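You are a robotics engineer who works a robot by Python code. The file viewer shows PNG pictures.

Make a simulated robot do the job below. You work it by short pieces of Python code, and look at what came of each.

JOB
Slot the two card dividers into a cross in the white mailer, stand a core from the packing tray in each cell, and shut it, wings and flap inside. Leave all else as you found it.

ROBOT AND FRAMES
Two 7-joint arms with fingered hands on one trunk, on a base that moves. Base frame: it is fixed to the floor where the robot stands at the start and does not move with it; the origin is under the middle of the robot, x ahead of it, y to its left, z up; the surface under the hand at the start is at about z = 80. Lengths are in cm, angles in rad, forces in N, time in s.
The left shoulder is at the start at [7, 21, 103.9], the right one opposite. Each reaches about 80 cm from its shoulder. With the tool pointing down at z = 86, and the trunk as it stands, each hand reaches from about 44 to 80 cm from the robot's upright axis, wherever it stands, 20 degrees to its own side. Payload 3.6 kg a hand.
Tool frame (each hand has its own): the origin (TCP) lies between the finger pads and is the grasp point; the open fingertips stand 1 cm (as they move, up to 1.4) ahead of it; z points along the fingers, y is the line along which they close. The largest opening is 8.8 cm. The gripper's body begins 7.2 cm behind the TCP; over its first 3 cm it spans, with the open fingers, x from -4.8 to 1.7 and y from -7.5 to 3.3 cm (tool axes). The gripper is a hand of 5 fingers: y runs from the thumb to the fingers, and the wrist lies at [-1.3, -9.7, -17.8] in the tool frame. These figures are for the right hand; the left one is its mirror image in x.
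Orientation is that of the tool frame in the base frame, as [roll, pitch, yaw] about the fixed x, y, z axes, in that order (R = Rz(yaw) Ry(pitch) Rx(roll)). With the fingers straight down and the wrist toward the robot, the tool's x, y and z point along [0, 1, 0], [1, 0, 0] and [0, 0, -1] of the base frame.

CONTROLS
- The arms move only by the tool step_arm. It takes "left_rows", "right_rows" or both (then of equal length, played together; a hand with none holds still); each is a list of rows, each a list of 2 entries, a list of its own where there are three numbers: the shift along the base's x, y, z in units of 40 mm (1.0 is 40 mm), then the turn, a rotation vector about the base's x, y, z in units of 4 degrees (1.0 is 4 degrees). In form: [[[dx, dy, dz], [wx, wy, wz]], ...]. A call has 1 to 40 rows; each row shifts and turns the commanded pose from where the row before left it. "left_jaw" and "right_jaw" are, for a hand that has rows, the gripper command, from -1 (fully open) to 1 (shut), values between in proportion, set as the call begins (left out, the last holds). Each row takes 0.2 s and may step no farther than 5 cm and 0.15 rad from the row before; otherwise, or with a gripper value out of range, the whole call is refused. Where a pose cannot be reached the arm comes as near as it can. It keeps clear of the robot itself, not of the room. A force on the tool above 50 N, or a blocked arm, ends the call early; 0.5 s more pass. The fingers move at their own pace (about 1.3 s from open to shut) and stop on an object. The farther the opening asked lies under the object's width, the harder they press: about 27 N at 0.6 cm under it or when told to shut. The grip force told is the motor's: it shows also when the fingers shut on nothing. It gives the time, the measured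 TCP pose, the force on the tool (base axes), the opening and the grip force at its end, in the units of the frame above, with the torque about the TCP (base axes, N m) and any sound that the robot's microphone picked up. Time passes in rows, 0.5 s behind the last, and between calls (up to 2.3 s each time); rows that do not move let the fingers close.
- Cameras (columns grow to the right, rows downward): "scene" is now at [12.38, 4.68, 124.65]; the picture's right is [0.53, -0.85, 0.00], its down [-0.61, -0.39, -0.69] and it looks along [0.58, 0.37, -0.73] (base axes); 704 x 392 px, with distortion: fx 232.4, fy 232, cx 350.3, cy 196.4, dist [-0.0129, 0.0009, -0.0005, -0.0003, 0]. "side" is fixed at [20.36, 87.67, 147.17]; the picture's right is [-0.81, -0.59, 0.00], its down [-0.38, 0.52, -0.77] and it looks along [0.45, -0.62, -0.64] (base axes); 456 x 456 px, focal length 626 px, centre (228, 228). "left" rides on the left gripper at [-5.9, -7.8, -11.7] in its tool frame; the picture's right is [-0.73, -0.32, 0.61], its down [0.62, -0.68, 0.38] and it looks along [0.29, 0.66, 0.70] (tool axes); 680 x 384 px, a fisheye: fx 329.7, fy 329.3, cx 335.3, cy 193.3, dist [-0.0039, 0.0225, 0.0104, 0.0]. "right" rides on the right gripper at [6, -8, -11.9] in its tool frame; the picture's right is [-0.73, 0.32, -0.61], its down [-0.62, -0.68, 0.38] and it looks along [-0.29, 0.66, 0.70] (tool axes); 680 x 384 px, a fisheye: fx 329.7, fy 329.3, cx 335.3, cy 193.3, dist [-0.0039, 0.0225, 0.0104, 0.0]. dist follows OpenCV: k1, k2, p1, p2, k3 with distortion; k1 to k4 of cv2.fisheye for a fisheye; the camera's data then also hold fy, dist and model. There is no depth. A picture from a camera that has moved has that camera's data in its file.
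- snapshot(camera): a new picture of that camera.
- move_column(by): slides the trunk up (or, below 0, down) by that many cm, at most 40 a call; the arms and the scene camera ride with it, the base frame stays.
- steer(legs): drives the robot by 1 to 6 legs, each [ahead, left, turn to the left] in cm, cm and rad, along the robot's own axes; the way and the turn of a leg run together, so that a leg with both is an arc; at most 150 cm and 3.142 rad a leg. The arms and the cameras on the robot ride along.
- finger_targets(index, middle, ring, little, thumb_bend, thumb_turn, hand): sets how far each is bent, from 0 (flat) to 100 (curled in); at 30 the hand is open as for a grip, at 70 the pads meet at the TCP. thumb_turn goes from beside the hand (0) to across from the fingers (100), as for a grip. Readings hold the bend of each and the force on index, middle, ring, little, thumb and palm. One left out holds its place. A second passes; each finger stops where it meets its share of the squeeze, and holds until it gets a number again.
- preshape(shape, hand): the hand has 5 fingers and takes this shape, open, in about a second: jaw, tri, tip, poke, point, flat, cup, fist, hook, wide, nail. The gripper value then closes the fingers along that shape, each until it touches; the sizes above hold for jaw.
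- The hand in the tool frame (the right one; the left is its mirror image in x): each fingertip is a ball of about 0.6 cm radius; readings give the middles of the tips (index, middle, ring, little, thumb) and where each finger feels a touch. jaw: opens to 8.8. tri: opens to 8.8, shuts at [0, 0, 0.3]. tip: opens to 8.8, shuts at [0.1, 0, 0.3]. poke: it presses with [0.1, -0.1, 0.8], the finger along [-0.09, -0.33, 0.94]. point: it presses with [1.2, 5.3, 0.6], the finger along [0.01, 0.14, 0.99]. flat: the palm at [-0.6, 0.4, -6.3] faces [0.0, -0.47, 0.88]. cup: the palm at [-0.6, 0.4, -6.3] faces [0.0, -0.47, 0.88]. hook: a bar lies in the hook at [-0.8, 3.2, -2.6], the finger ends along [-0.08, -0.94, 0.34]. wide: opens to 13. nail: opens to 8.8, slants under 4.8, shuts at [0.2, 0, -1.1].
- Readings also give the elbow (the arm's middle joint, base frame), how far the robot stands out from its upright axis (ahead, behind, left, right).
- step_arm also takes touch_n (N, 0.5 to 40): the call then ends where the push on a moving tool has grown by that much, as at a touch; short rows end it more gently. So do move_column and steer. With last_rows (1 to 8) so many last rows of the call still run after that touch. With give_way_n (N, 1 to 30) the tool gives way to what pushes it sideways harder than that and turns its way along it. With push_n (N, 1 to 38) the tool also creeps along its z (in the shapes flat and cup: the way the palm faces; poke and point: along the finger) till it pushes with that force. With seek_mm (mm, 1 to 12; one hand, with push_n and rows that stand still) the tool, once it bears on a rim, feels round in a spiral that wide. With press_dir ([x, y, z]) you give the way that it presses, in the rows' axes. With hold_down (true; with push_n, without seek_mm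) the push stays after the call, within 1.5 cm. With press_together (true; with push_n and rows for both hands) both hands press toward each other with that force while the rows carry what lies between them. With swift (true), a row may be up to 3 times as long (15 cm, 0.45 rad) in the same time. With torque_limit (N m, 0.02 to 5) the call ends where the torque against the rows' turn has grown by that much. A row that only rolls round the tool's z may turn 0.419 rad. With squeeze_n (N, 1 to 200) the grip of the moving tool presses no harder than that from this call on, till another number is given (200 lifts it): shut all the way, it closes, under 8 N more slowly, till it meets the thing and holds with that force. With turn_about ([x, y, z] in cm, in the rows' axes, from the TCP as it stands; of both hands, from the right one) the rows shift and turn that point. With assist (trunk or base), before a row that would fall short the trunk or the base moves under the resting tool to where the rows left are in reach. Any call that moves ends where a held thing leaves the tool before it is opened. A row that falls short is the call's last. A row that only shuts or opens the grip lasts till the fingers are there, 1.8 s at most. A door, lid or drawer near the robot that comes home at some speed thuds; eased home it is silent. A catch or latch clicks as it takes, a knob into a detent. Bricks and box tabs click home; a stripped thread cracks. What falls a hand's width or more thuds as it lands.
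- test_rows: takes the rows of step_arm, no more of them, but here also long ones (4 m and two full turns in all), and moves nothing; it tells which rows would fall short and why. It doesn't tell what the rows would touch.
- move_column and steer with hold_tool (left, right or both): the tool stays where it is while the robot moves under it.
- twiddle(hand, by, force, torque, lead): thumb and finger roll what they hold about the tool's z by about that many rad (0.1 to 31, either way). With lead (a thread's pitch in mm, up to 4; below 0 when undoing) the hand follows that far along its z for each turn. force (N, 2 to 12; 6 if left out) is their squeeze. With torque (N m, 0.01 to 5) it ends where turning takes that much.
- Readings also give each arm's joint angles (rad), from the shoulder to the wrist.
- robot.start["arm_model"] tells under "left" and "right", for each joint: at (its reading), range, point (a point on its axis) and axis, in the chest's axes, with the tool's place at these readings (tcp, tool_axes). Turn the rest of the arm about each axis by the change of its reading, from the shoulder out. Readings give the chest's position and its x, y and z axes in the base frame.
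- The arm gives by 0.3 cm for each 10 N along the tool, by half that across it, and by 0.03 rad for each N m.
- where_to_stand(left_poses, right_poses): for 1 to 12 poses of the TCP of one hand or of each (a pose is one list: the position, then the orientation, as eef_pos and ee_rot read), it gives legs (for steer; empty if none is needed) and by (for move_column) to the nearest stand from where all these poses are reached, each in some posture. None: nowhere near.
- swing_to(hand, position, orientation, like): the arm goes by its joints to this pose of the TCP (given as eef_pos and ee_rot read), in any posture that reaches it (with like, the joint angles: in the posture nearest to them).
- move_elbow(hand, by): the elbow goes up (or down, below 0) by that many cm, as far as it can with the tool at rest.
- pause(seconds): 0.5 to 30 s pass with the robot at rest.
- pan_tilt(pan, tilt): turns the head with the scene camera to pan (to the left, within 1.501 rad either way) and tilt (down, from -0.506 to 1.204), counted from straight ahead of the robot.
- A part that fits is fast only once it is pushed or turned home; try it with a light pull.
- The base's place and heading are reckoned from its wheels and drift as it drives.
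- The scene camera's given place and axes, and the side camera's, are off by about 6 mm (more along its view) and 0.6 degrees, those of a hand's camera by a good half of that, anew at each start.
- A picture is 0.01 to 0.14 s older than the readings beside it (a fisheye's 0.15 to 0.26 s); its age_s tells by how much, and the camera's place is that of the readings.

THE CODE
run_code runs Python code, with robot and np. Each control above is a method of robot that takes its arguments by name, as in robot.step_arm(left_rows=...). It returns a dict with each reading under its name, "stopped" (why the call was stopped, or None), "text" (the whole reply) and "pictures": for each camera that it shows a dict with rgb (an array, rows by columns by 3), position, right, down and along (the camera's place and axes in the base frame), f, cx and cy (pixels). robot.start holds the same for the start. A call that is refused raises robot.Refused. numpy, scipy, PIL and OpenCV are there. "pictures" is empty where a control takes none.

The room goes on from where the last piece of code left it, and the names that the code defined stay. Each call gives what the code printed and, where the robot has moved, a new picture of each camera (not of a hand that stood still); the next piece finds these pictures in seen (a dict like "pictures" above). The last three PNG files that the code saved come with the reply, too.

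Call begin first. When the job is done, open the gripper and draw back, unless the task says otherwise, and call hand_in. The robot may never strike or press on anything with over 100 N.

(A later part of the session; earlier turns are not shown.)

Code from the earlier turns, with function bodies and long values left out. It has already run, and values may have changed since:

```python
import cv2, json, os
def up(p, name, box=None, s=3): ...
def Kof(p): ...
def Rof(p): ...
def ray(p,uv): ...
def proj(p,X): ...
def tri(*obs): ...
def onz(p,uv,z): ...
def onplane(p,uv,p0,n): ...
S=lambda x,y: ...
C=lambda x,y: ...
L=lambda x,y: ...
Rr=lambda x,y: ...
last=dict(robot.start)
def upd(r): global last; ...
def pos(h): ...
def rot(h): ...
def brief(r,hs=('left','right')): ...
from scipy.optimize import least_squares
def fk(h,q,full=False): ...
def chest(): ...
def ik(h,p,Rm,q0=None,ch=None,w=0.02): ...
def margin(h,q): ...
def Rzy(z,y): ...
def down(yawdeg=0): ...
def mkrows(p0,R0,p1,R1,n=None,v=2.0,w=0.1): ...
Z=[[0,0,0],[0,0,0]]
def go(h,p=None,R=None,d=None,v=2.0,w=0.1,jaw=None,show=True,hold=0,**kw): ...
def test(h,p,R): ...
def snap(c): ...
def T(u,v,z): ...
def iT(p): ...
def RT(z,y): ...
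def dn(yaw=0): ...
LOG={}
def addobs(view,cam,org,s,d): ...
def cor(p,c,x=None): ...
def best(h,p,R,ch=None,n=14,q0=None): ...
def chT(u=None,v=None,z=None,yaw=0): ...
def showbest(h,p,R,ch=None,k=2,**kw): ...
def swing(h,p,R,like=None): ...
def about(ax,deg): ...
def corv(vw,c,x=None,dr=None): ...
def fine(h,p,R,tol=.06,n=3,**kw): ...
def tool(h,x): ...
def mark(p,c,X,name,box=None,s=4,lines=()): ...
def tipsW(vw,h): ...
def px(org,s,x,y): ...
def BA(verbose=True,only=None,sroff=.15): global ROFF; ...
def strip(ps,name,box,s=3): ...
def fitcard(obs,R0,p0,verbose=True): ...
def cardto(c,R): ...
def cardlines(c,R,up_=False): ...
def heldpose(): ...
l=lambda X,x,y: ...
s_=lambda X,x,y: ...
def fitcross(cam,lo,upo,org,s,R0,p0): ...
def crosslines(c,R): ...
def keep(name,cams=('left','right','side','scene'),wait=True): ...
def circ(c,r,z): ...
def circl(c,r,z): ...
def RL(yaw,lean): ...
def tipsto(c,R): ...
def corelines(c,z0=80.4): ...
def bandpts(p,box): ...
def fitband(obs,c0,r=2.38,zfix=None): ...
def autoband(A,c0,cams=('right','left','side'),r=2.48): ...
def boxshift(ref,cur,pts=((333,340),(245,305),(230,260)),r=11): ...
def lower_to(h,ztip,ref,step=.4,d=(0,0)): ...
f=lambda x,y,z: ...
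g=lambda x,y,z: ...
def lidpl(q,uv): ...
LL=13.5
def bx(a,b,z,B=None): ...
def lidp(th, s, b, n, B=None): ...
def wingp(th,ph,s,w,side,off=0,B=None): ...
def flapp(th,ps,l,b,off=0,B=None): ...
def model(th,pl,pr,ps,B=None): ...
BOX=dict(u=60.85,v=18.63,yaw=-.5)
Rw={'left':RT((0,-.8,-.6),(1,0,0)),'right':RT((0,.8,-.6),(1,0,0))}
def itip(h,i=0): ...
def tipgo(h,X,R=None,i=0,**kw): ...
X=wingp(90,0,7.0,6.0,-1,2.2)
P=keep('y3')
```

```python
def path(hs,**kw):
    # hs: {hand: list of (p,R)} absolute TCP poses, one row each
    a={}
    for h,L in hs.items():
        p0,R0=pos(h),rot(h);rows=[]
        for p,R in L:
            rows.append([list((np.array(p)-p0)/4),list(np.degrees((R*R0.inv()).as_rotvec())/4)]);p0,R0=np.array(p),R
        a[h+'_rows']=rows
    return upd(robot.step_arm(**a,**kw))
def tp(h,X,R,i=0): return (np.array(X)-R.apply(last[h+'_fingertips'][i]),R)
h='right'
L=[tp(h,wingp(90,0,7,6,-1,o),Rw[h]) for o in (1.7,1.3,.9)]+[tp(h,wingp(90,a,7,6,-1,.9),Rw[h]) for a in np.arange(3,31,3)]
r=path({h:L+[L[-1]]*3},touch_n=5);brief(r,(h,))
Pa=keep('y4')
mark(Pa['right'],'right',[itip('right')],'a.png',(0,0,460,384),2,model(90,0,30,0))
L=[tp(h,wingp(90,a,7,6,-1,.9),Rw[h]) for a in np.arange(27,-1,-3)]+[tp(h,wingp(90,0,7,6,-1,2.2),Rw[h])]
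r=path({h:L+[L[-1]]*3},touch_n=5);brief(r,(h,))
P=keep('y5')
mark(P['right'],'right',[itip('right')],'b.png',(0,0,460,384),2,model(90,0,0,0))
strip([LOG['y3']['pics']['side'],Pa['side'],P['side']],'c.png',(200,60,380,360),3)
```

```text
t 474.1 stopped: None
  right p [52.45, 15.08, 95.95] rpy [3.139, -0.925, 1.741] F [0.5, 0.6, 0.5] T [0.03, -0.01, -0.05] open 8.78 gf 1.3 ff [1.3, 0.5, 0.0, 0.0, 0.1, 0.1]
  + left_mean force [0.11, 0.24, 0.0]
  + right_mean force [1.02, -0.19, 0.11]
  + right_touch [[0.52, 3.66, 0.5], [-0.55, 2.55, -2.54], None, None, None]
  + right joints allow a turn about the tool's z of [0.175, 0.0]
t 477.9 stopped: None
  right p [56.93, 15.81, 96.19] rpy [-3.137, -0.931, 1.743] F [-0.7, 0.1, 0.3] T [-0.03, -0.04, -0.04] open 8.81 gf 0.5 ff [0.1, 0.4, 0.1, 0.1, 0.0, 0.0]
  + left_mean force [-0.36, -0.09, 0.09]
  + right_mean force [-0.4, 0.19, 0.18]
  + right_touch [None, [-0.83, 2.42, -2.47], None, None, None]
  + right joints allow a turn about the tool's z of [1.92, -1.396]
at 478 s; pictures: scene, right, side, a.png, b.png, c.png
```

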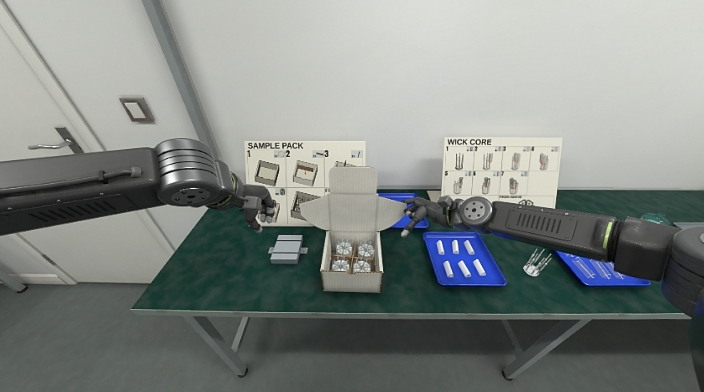

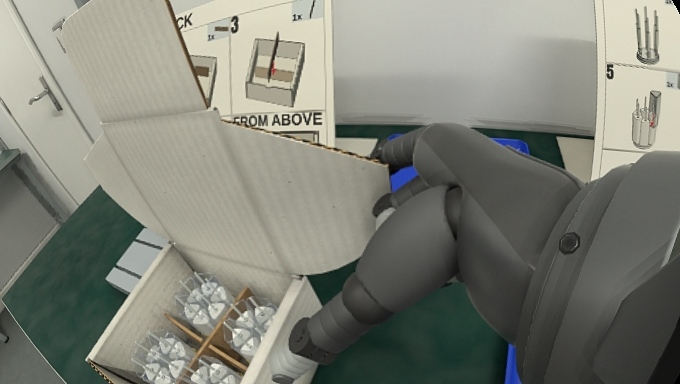

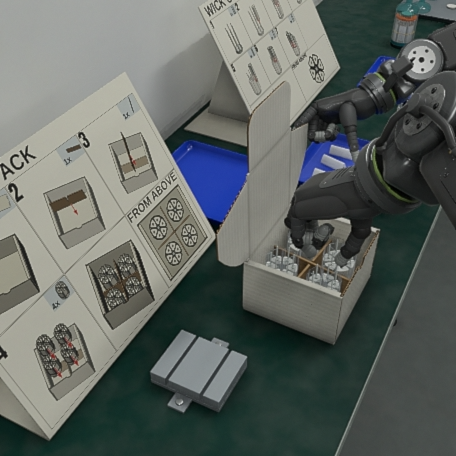

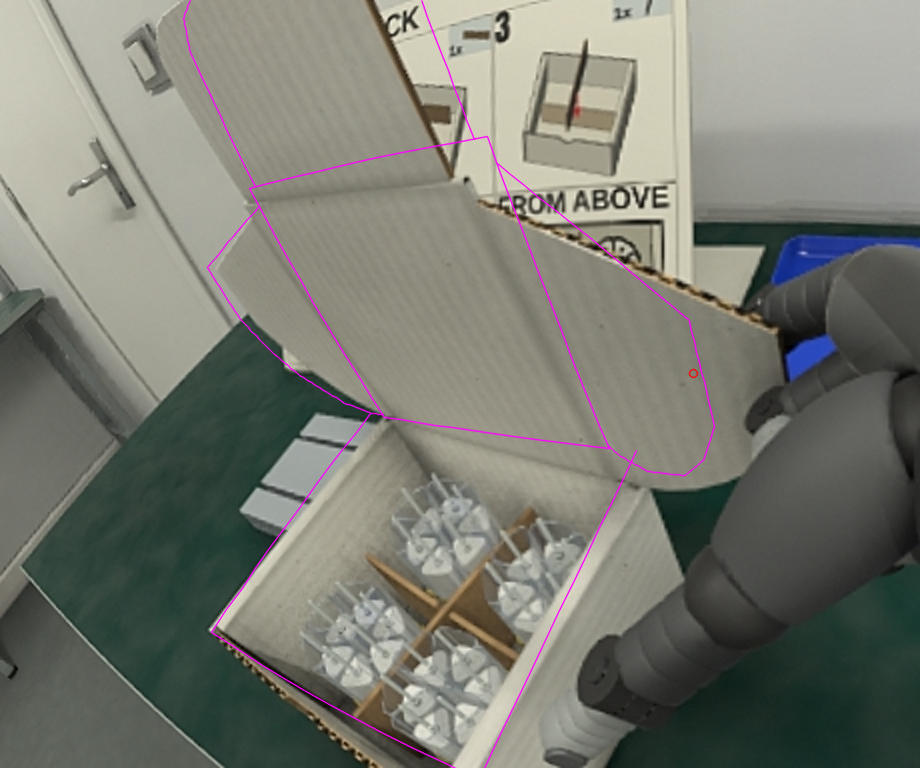

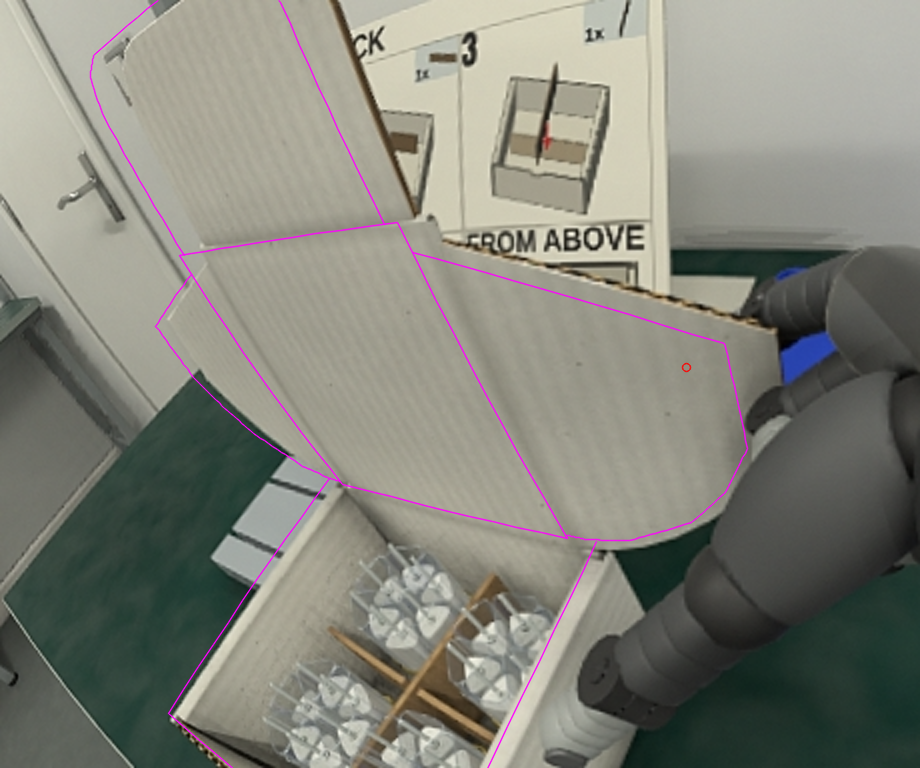

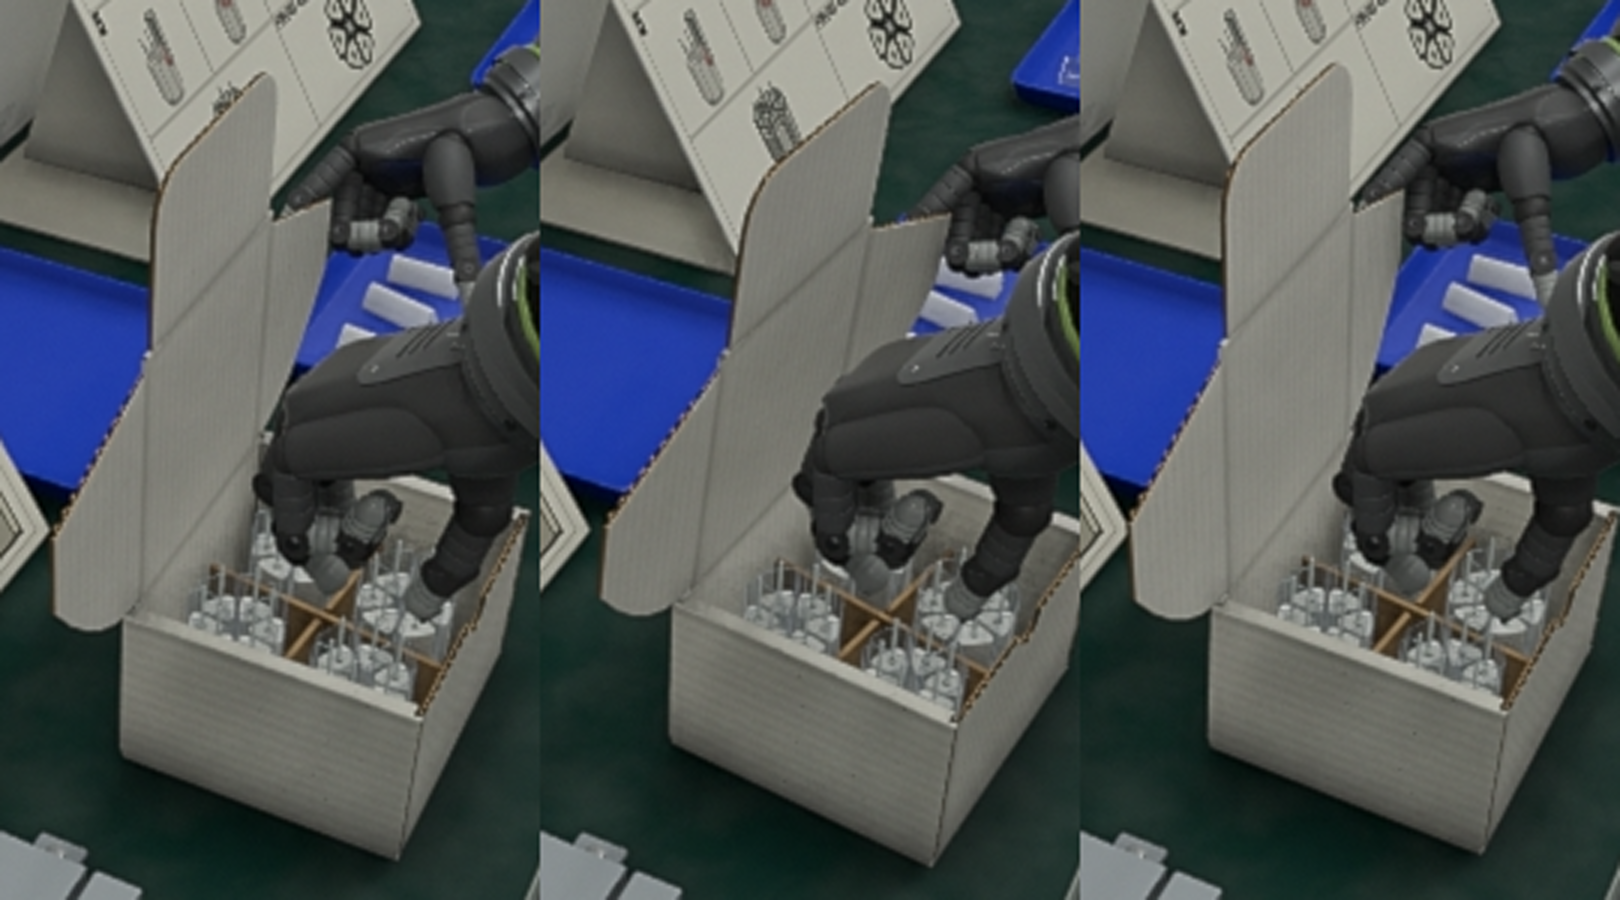

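```python
r=go('right',d=T(0.3,-5,0.5),v=.6)
P=keep('y6')
print(iT(chest()[0]),last['right_joint angles'],iT(last['right_elbow']))
mark(P['right'],'right',[itip('right')],'a.png',(0,0,460,384),2,model(90,0,0,0))
mark(P['left'],'left',[],'b.png',(380,0,680,260),3,model(90,0,0,0))
mark(P['side'],'side',[],'c.png',(200,60,400,360),3,model(90,0,0,0))
```

```text
t 480.7 stopped: None
  right p [58.15, 10.84, 96.68] rpy [-3.137, -0.931, 1.743] F [0.8, 0.1, -0.6] T [-0.01, -0.04, -0.02] open 8.86 gf 0.1 ff [0.0, 0.0, 0.0, 0.1, 0.0, 0.1]
  + right joints allow a turn about the tool's z of [1.92, -1.222]
[ -2.53  18.36 117.65] [1.47, 0.965, -1.782, 1.494, 2.393, -0.325, 0.182] [ 23.64 -26.4  115.27]
at 481 s; pictures: scene, right, side, a.png, b.png, c.png
```

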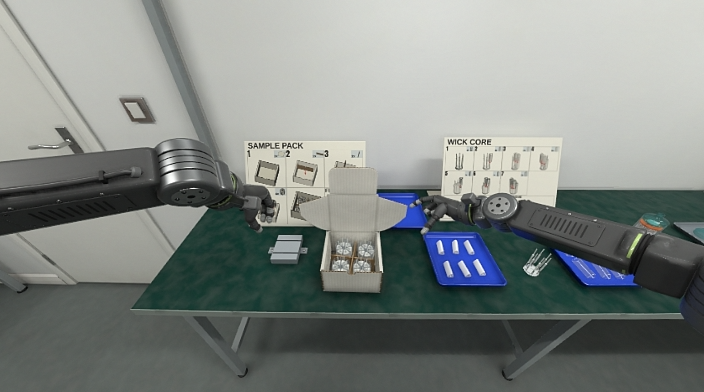

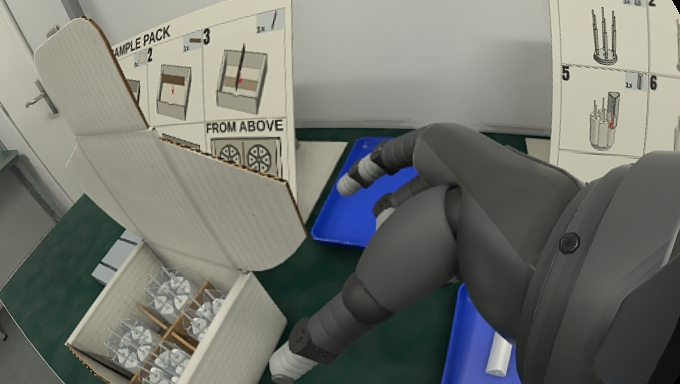

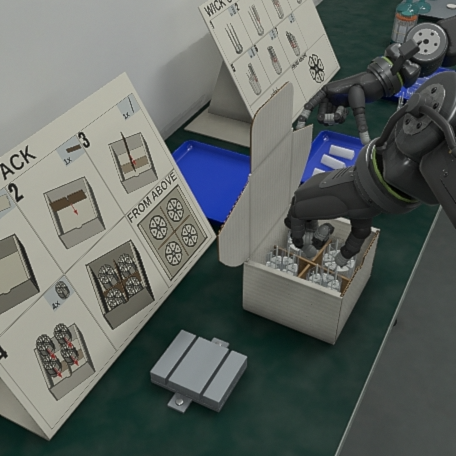

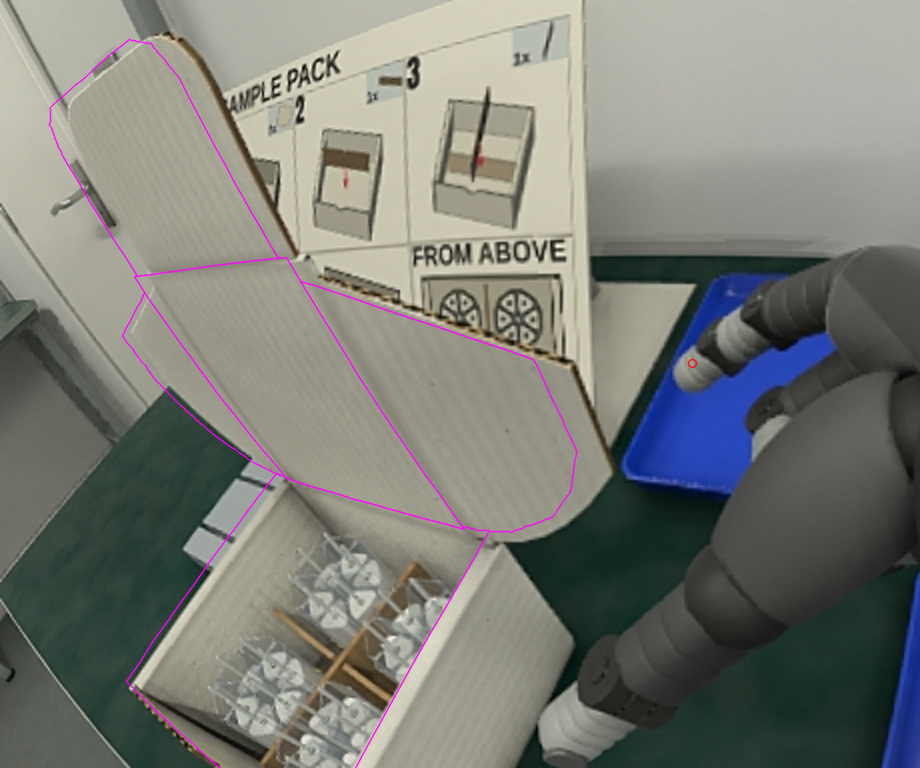

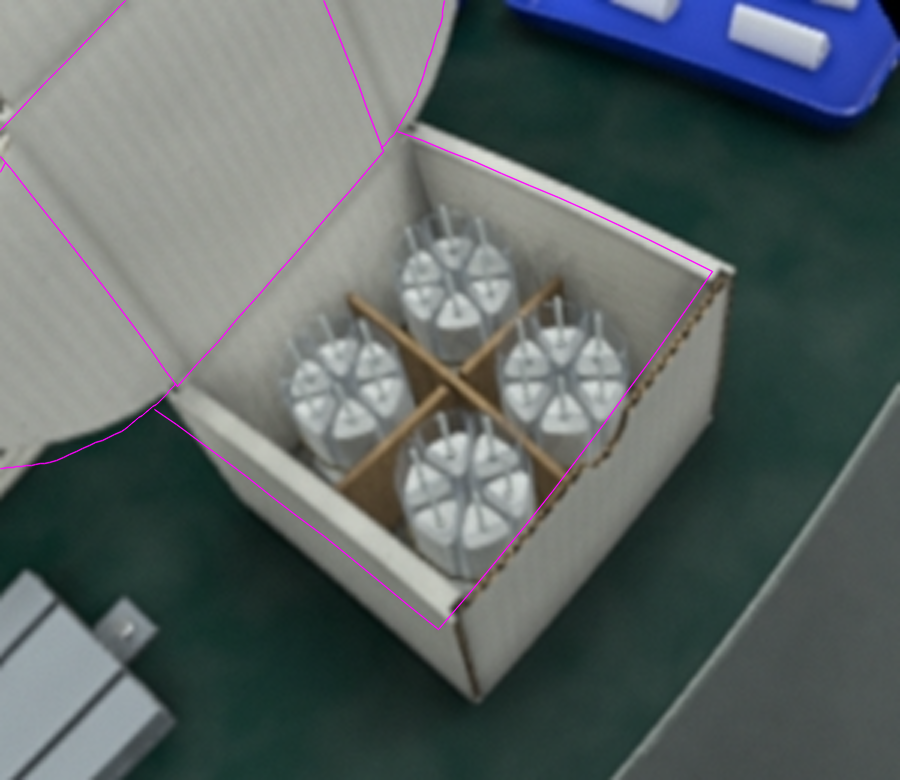

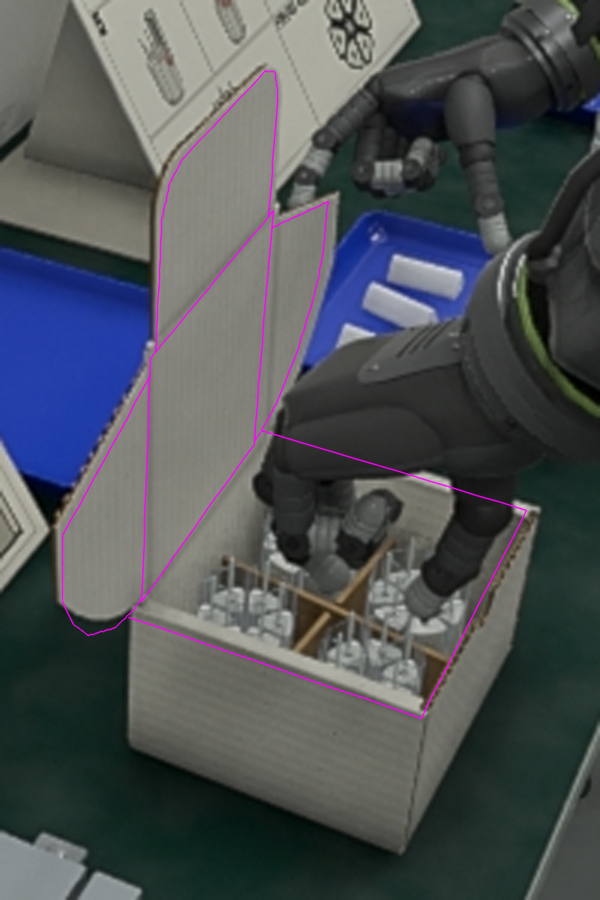

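```python
BOX0=dict(BOX);SREF=LOG['y0']['pics']['side']
def track(ref,cur,x,y,r=10,S=45):
    g=lambda p:cv2.GaussianBlur(cv2.cvtColor(p['rgb'],cv2.COLOR_RGB2GRAY).astype(np.float32),(0,0),1)
    a,b=g(ref),g(cur);t=a[y-r:y+r+1,x-r:x+r+1];y0,x0=max(0,y-r-S),max(0,x-r-S)
    m=cv2.matchTemplate(b[y0:y+r+S+1,x0:x+r+S+1],t,cv2.TM_CCOEFF_NORMED);j,i=np.unravel_index(m.argmax(),m.shape)
    sub=lambda l,c,r_:.5*(l-r_)/(l-2*c+r_)
    return np.array([x0+r+i+sub(*m[j,i-1:i+2]),y0+r+j+sub(*m[j-1:j+2,i])]),m.max()
def boxpose(sp,verbose=True):
    q=cor(sp,'side');A=[];B=[];sc=[]
    for x,y in((333,345),(241,309)):
        uv,s=track(SREF,sp,x,y);A.append(iT(onz(q,np.array([x,y],float),80.1))[:2]);B.append(iT(onz(q,uv,80.1))[:2]);sc.append(s)
    A,B=np.array(A),np.array(B);ang=lambda d:np.arctan2(d[1],d[0]);da=ang(B[1]-B[0])-ang(A[1]-A[0])
    M=np.array([[np.cos(da),-np.sin(da)],[np.sin(da),np.cos(da)]]);c=B.mean(0)+M@(np.array([BOX0['u'],BOX0['v']])-A.mean(0))
    out=dict(u=round(float(c[0]),2),v=round(float(c[1]),2),yaw=round(float(BOX0['yaw']+np.degrees(da)),2))
    if verbose: print('box',out,'score',np.round(sc,2),'len',round(np.linalg.norm(B[1]-B[0])-np.linalg.norm(A[1]-A[0]),2))
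    return out
def named(n,a,B):
    th,pl,pr,ps=a
    return {'LcL':lambda:lidp(th,LL,6.75,0,B),'LcR':lambda:lidp(th,LL,-6.75,0,B),
     'WtL':lambda:wingp(th,pl,9.9,7.95,1,0,B),'WtR':lambda:wingp(th,pr,9.9,7.95,-1,0,B),
     'FtL':lambda:flapp(th,ps,7.5,5.5,0,B),'FtR':lambda:flapp(th,ps,7.5,-5.5,0,B)}[n]()
def fitang(obs,a0,B):
    a0=np.array(a0,float)
    f=lambda a:np.concatenate([proj(q,np.array([named(n,a,B)]))[0]-uv for q,n,uv in obs]+[.002*(a-a0)])
    s=least_squares(f,a0);print('angles',s.x.round(1),'res',s.fun[:-4].round(1));return s.x
for k in ('y3','y4','y5','y6'): B=boxpose(LOG[k]['pics']['side'])
BOX=B
p=LOG['y4']['pics'];B4=boxpose(p['side']);q=cor(p['right'],'right');qd=cor(p['side'],'side')
a=fitang([(q,'LcL',px((0,0),2,245,203)),(q,'LcR',px((0,0),2,466,182)),(q,'WtR',px((0,0),2,778,332)),(q,'WtL',px((0,0),2,213,262)),(qd,'WtR',px((200,60),3,951-540,213))],[85,0,5,0],B4)
mark(p['right'],'right',[],'a.png',(0,0,460,384),2,model(*a,B4))
mark(P['right'],'right',[],'b.png',(0,0,460,384),2,model(90,0,0,0))
```

```text
box {'u': 60.88, 'v': 18.63, 'yaw': -0.23} score [0.99 1.  ] len 0.01
box {'u': 60.07, 'v': 17.75, 'yaw': -5.66} score [0.98 1.  ] len 0.11
box {'u': 60.64, 'v': 17.91, 'yaw': -1.27} score [0.98 1.  ] len 0.03
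box {'u': 60.64, 'v': 17.91, 'yaw': -1.26} score [0.98 1.  ] len 0.03
box {'u': 60.07, 'v': 17.75, 'yaw': -5.66} score [0.98 1.  ] len 0.11
angles [85.  -3.   6.7  0. ] res [-5.   0.5 -1.4 -3.9 -7.4 -3.9  1.4  1.5 -2.   0.8]
at 481 s; pictures: a.png, b.png
```

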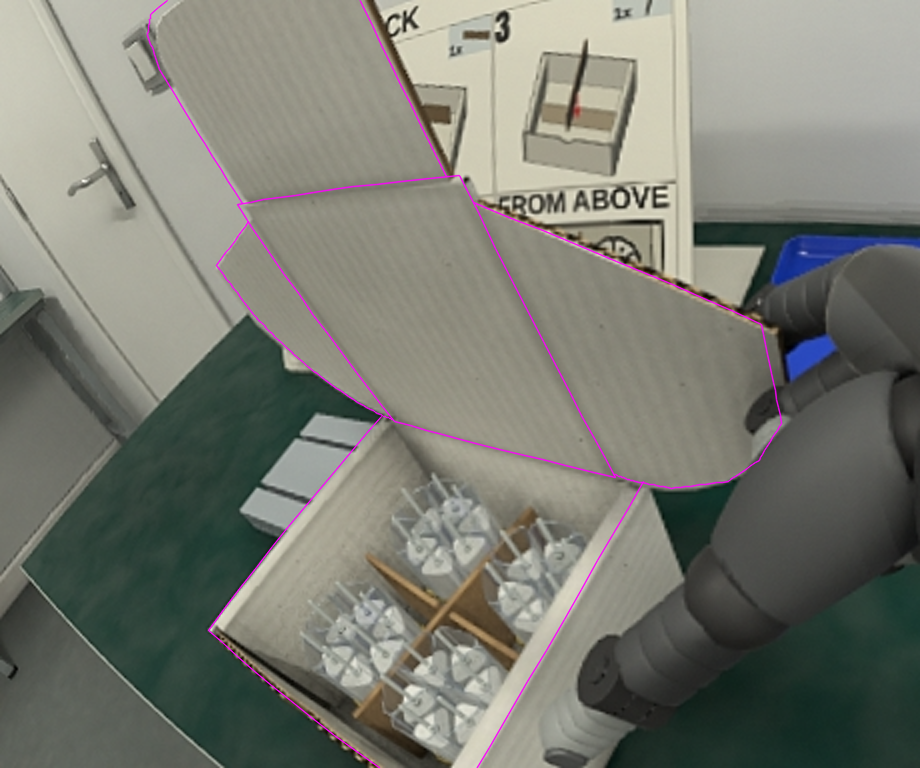

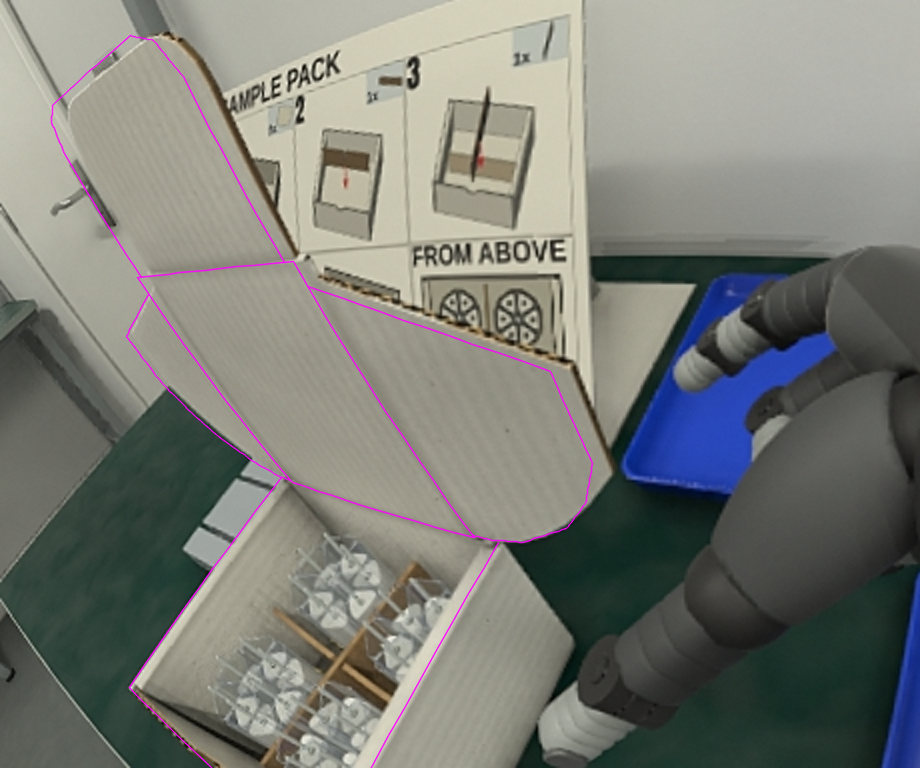

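```python
print(BOX)
Xh=bx(-8,7.37,0);print(iT(Xh))
for yw in(-90,-60,0):
    print(yw);showbest('left',Xh+T(0,0,1),dn(yw),k=2,n=8)
Rh=RT((0,-.26,-.97),(0,-1,0));showbest('left',Xh+T(0,0,1),Rh,k=2,n=8)
print(last['left_joint angles'])
print(test('left',Xh+T(0,0,5),dn(-91))['text'])
```

```text
{'u': 60.64, 'v': 17.91, 'yaw': -1.26}
[52.8  25.45 89.2 ]
-90
   m 0.50 [ 1.51  0.55 -1.79  1.32  2.16 -0.91 -1.06] elbow [ 31.87  52.72 115.4 ]
   m 0.50 [ 1.51  0.55 -1.79  1.31 -0.98  0.91  2.08] elbow [ 31.88  52.72 115.4 ]
-60
   m 0.49 [ 1.21  0.65 -1.36  1.59  1.39 -0.92 -0.18] elbow [ 28.87  55.64 109.06]
0
   m 0.41 [ 1.76  0.45 -2.12  1.79 -2.24  1.   -1.48] elbow [ 32.7   50.43 121.6 ]
   m 0.41 [ 1.76  0.45 -2.12  1.79  0.9  -1.    1.66] elbow [ 32.7   50.44 121.59]
   m 0.49 [ 1.31  0.63 -1.56  1.28  2.29 -0.93 -1.29] elbow [ 29.97  54.85 111.  ]
   m 0.00 [ 1.83  0.38 -2.57  1.28 -2.79 -0.79 -1.99] elbow [ 33.03  49.01 122.82]
[2.086, 1.005, -1.963, 2.142, 1.272, -1.1, 1.058]
every row is in reach
left fingertips at the last pose, as now bent (base frame): [[47.0, 32.9, 93.8], [48.5, 33.1, 93.9], [49.5, 35.4, 98.8], [50.3, 35.7, 99.3], [47.2, 36.1, 94.0]]
every row is in reach
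left fingertips at the last pose, as now bent (base frame): [[47.0, 32.9, 93.8], [48.5, 33.1, 93.9], [49.5, 35.4, 98.8], [50.3, 35.7, 99.3], [47.2, 36.1, 94.0]]
at 481 s; pictures: scene, side
```

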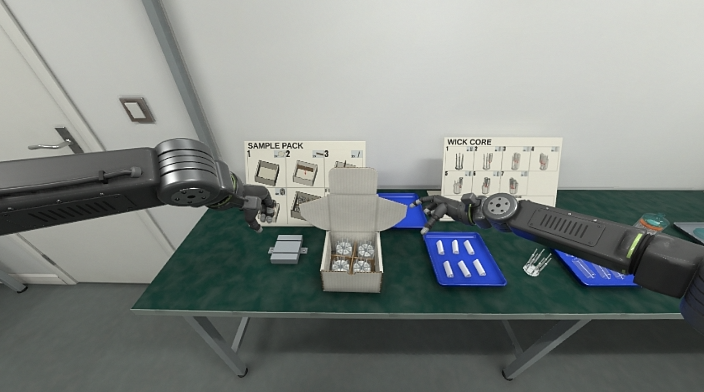

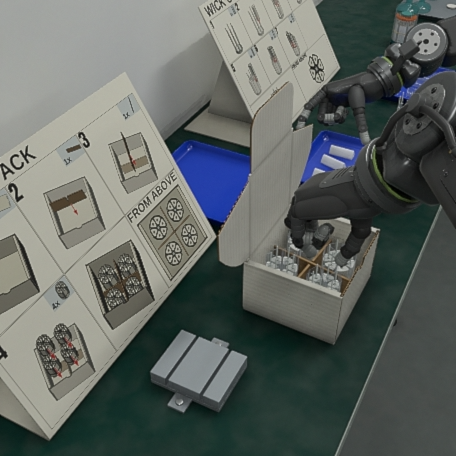

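```python
upd(robot.preshape(shape='jaw',hand='left'))
go('left',jaw=1,hold=6,squeeze_n=10,show=False)
Xh=bx(-8.3,7.37,0);Rh=dn(-90+BOX['yaw'])
go('left',T(50,31,101),dn(-70),v=1.5,w=.1,show=False)
go('left',Xh+T(0,0,3),Rh,v=1)
upd(robot.preshape(shape='jaw',hand='right'));upd(robot.pause(seconds=1))
for i in range(2): upd(robot.finger_targets(hand='right',index=38,middle=25,ring=20,little=15,thumb_bend=12))
print(last['right_fingertips'],last['right_bend']);print(last['left_fingertips'],last['left_joint angles'])
print([iT(itip('left',i)) for i in range(5)])
P=keep('y7')
mark(P['left'],'left',[Xh],'a.png',(200,0,680,384),2,model(91,0,0,0))
mark(P['right'],'right',[Xh],'b.png',(0,0,460,384),2)
up(P['scene'],'c.png',(260,140,460,300),5)
```

```text
t 492.4 stopped: None
  left p [47.17, 34.24, 92.26] rpy [3.138, -0.007, 0.159] F [-0.9, -0.4, -0.3] T [-0.02, 0.01, -0.02] open 0.0 gf 10.0 ff [0.0, 0.2, 0.1, 0.0, 0.0, 0.1]
  + left joints allow a turn about the tool's z of [0.698, -0.524]
[[0.54, 3.95, 0.49], [-0.95, 5.66, 0.21], [-2.46, 6.21, -0.47], [-4.07, 5.73, -2.21], [-0.12, -6.12, -0.44]] [36.0, 25.0, 20.0, 14.0, 1.0, 97.0]
[[-0.64, 0.28, 0.34], [0.96, 0.14, 0.34], [2.26, 0.33, 0.04], [3.6, 0.46, -0.99], [0.1, -0.25, 0.24]] [1.496, 0.579, -1.709, 1.374, 2.084, -0.956, -1.009]
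[array([51.75, 25.24, 91.89]), array([53.36, 25.35, 91.9 ]), array([54.65, 25.14, 92.21]), array([55.98, 25.  , 93.25]), array([52.5 , 25.76, 91.99])]
at 498 s; pictures: scene, left, side, a.png, b.png, c.png
```

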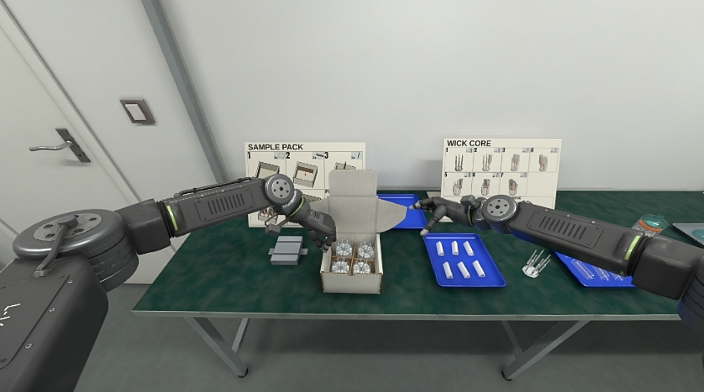

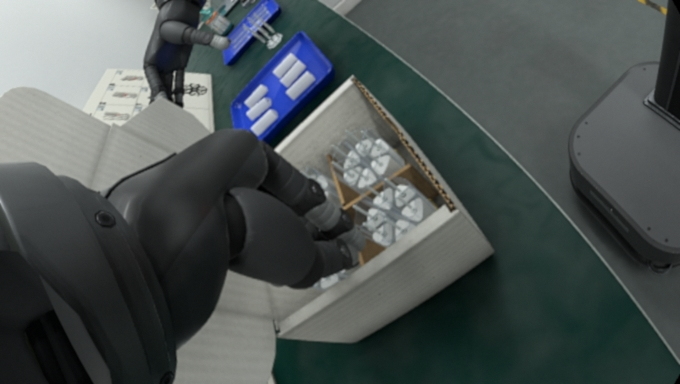

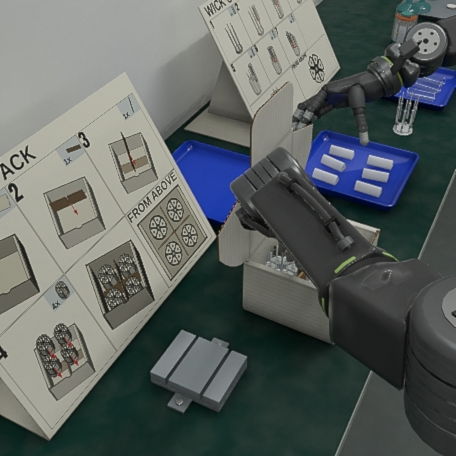

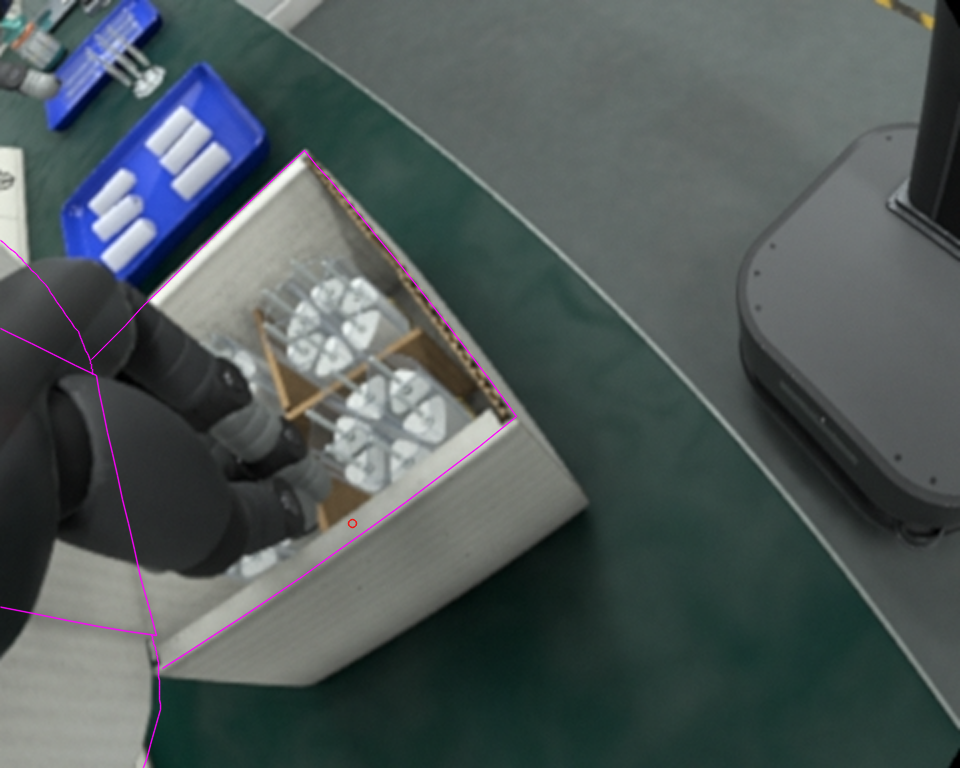

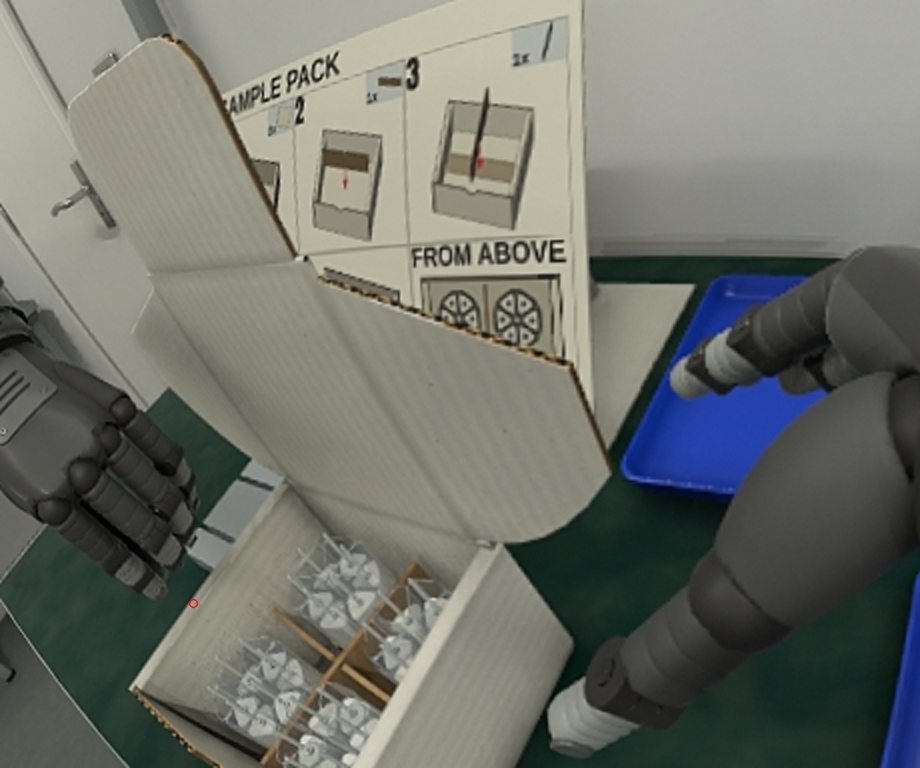

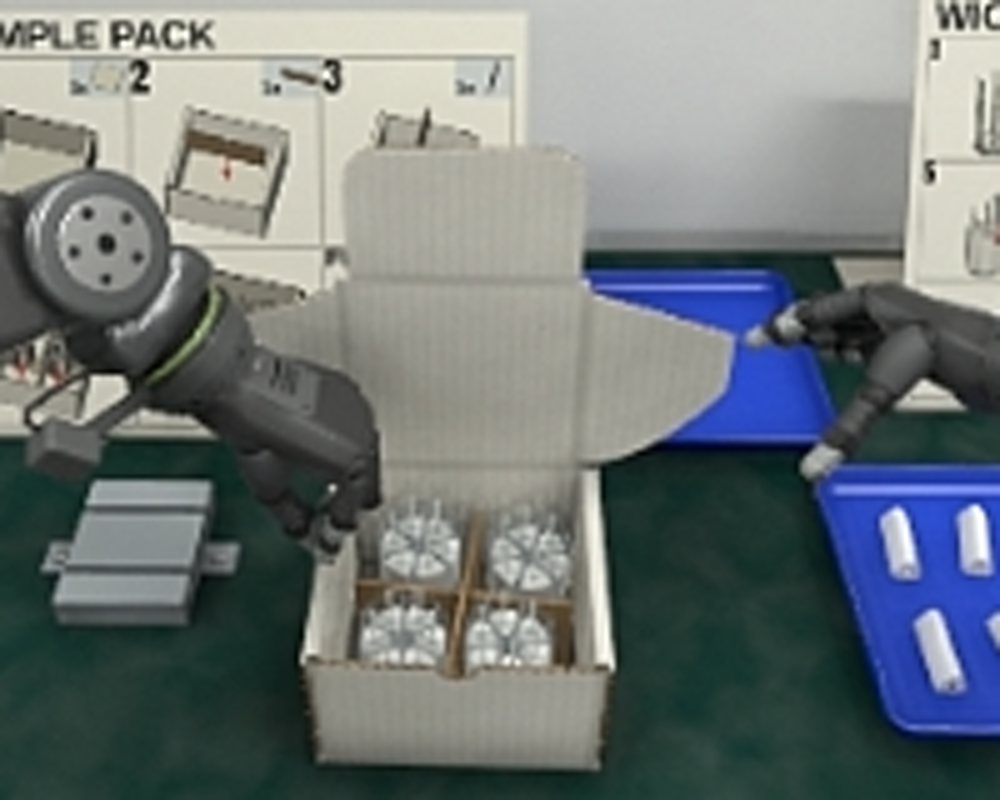

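```python
r=go('left',d=T(0,0.05,-1.7),v=.6,touch_n=3,show=False)
r=go('left',d=T(0,0,-.8),v=.15,touch_n=3);print(iT(pos('left')))
r=upd(robot.step_arm(left_rows=[Z]*10,push_n=9,hold_down=True));brief(r);print(iT(pos('left')))
P=keep('y8');print(last['left_mean force'],last['left_finger forces'],last.get('left_touch'))
mark(P['left'],'left',[Xh],'a.png',(200,0,680,384),2,model(91,0,0,0))
mark(P['right'],'right',[Xh],'b.png',(0,0,460,384),2)
```

```text
t 500.9 stopped: stopped in row 5 (left hand): the force on the tool changed by as much as was asked; the commanded pose now lies on the row's line, as far along as the tool got
  left p [47.21, 34.36, 90.36] rpy [3.138, -0.007, 0.161] F [-0.1, -0.3, 1.0] T [-0.01, 0.03, -0.02] open 0.0 gf 10.0 ff [0.1, 0.0, 0.0, 0.0, 0.1, 0.0]
  + left joints allow a turn about the tool's z of [0.698, -0.524]
  + stopped in row 5 (left hand) the force on the tool changed by as much as was asked; the commanded pose now lies on the row's line, as far along as the tool got
[52.46 25.64 90.36]
t 503.5 stopped: None
  left p [47.3, 34.32, 90.22] rpy [3.137, -0.011, 0.161] F [-0.7, -2.5, 8.0] T [0.01, -0.03, -0.01] open 0.0 gf 10.2 ff [0.0, 12.0, 0.1, 0.0, 0.0, 0.1]
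  right p [58.09, 10.7, 96.76] rpy [-3.139, -0.933, 1.746] F [0.3, 0.4, 0.1] T [0.0, 0.0, 0.02] open 8.44 gf 0.0 ff [0.0, 0.0, 0.1, 0.0, 0.1, 0.0]
  + left_mean force [-0.05, -1.28, 7.89]
  + left_still pressing with 9
  + left_touch [None, [0.51, -0.16, 0.56], None, None, None]
  + right_mean force [0.01, -0.09, -0.08]
  + left joints allow a turn about the tool's z of [0.698, -0.524]
[52.54 25.59 90.22]
[-0.12, -1.28, 8.17] [0.0, 11.7, 0.1, 0.0, 0.0, 0.0] [None, [0.49, -0.22, 0.57], None, None, None]
at 504 s; pictures: scene, left, side, a.png, b.png
```

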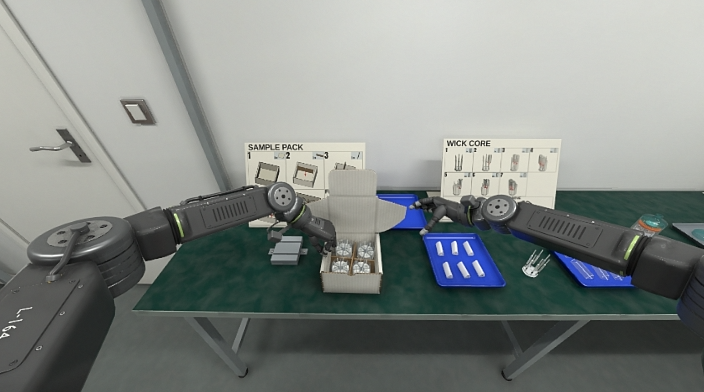

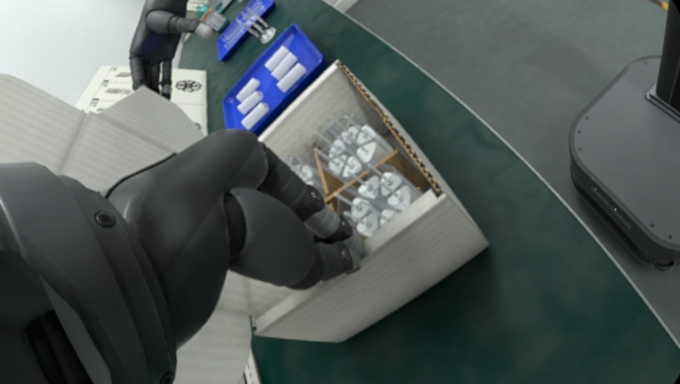

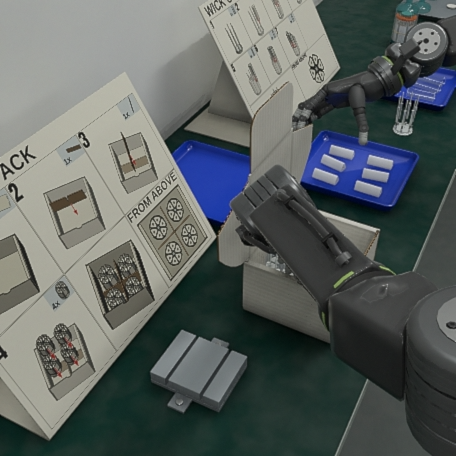

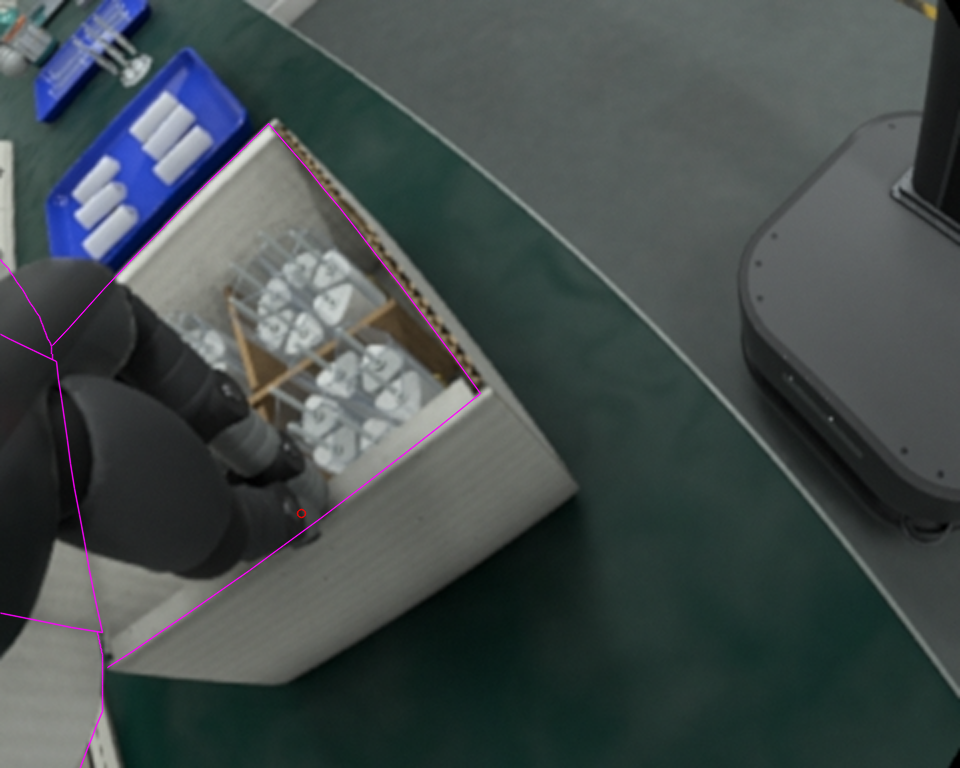

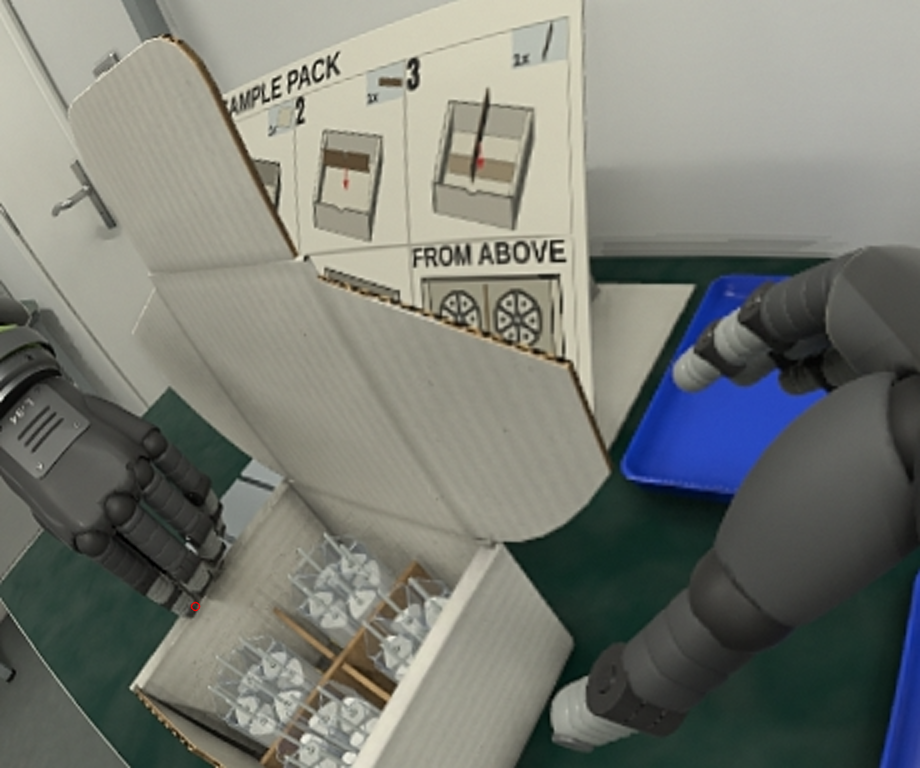

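```python
h='right';S,Wd=6.0,6.2
X=wingp(91,0,S,Wd,-1,2.2)
tipgo(h,X+T(.3,-3,0),Rw[h],v=1,show=False);tipgo(h,X,Rw[h],v=.7,show=False)
print(iT(itip(h)),last['right_finger forces'],last.get('left_still pressing with'))
ims=[];prev=0
L0=[tp(h,wingp(91,0,S,Wd,-1,o),Rw[h]) for o in (1.7,1.3,.9)]
for tgt in (10,20,35,50,65):
    L=L0+[tp(h,wingp(91,a,S,Wd,-1,.9),Rw[h]) for a in np.linspace(prev,tgt,6)[1:]];L0=[]
    r=path({h:L+[L[-1]]*5},touch_n=6);prev=tgt
    ims.append(snap('right'))
    print(tgt,iT(np.array(r['right_mean force'])),r['right_finger forces'],r.get('right_touch'),'L',r['left_mean force'],r['stopped'])
    if r['stopped'] or np.linalg.norm(r['right_mean force'])>4.5: break
P=keep('y9')
strip(ims[:4],'a.png',(40,0,440,384),1)
mark(P['right'],'right',[itip(h)],'b.png',(0,0,460,384),2,model(88,0,prev,0))
mark(P['left'],'left',[],'c.png',(0,0,560,384),2,model(88,0,prev,0))
```

```text
[62.81  5.03 95.01] [0.0, 0.0, 0.0, 0.0, 0.1, 0.0] 9
10 [ 0.6   0.13 -0.2 ] [0.4, 0.0, 0.0, 0.0, 0.0, 0.0] [[0.5, 3.7, 0.28], None, None, None, None] L [-0.13, -1.66, 8.8] None
20 [ 0.86  0.02 -0.02] [1.0, 0.1, 0.0, 0.0, 0.1, 0.1] [[0.52, 3.68, 0.56], None, None, None, None] L [-0.2, -1.24, 8.6] None
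35 [ 1.21 -0.83 -0.12] [1.3, 0.0, 0.0, 0.1, 0.2, 0.0] [[0.66, 3.98, 0.47], None, None, None, None] L [-0.77, 0.32, 8.36] None
50 [ 1.03 -1.7   0.39] [2.0, 0.0, 0.0, 0.1, 0.0, 0.1] [[0.66, 3.89, 0.65], None, None, None, None] L [-0.54, 0.57, 8.26] None
65 [ 1.04 -1.3  -0.17] [1.5, 0.0, 0.1, 0.1, 0.1, 0.0] [[0.6, 3.77, 0.6], None, None, None, None] L [-0.89, 0.56, 8.86] None
at 522 s; pictures: scene, right, side, a.png, b.png, c.png
```

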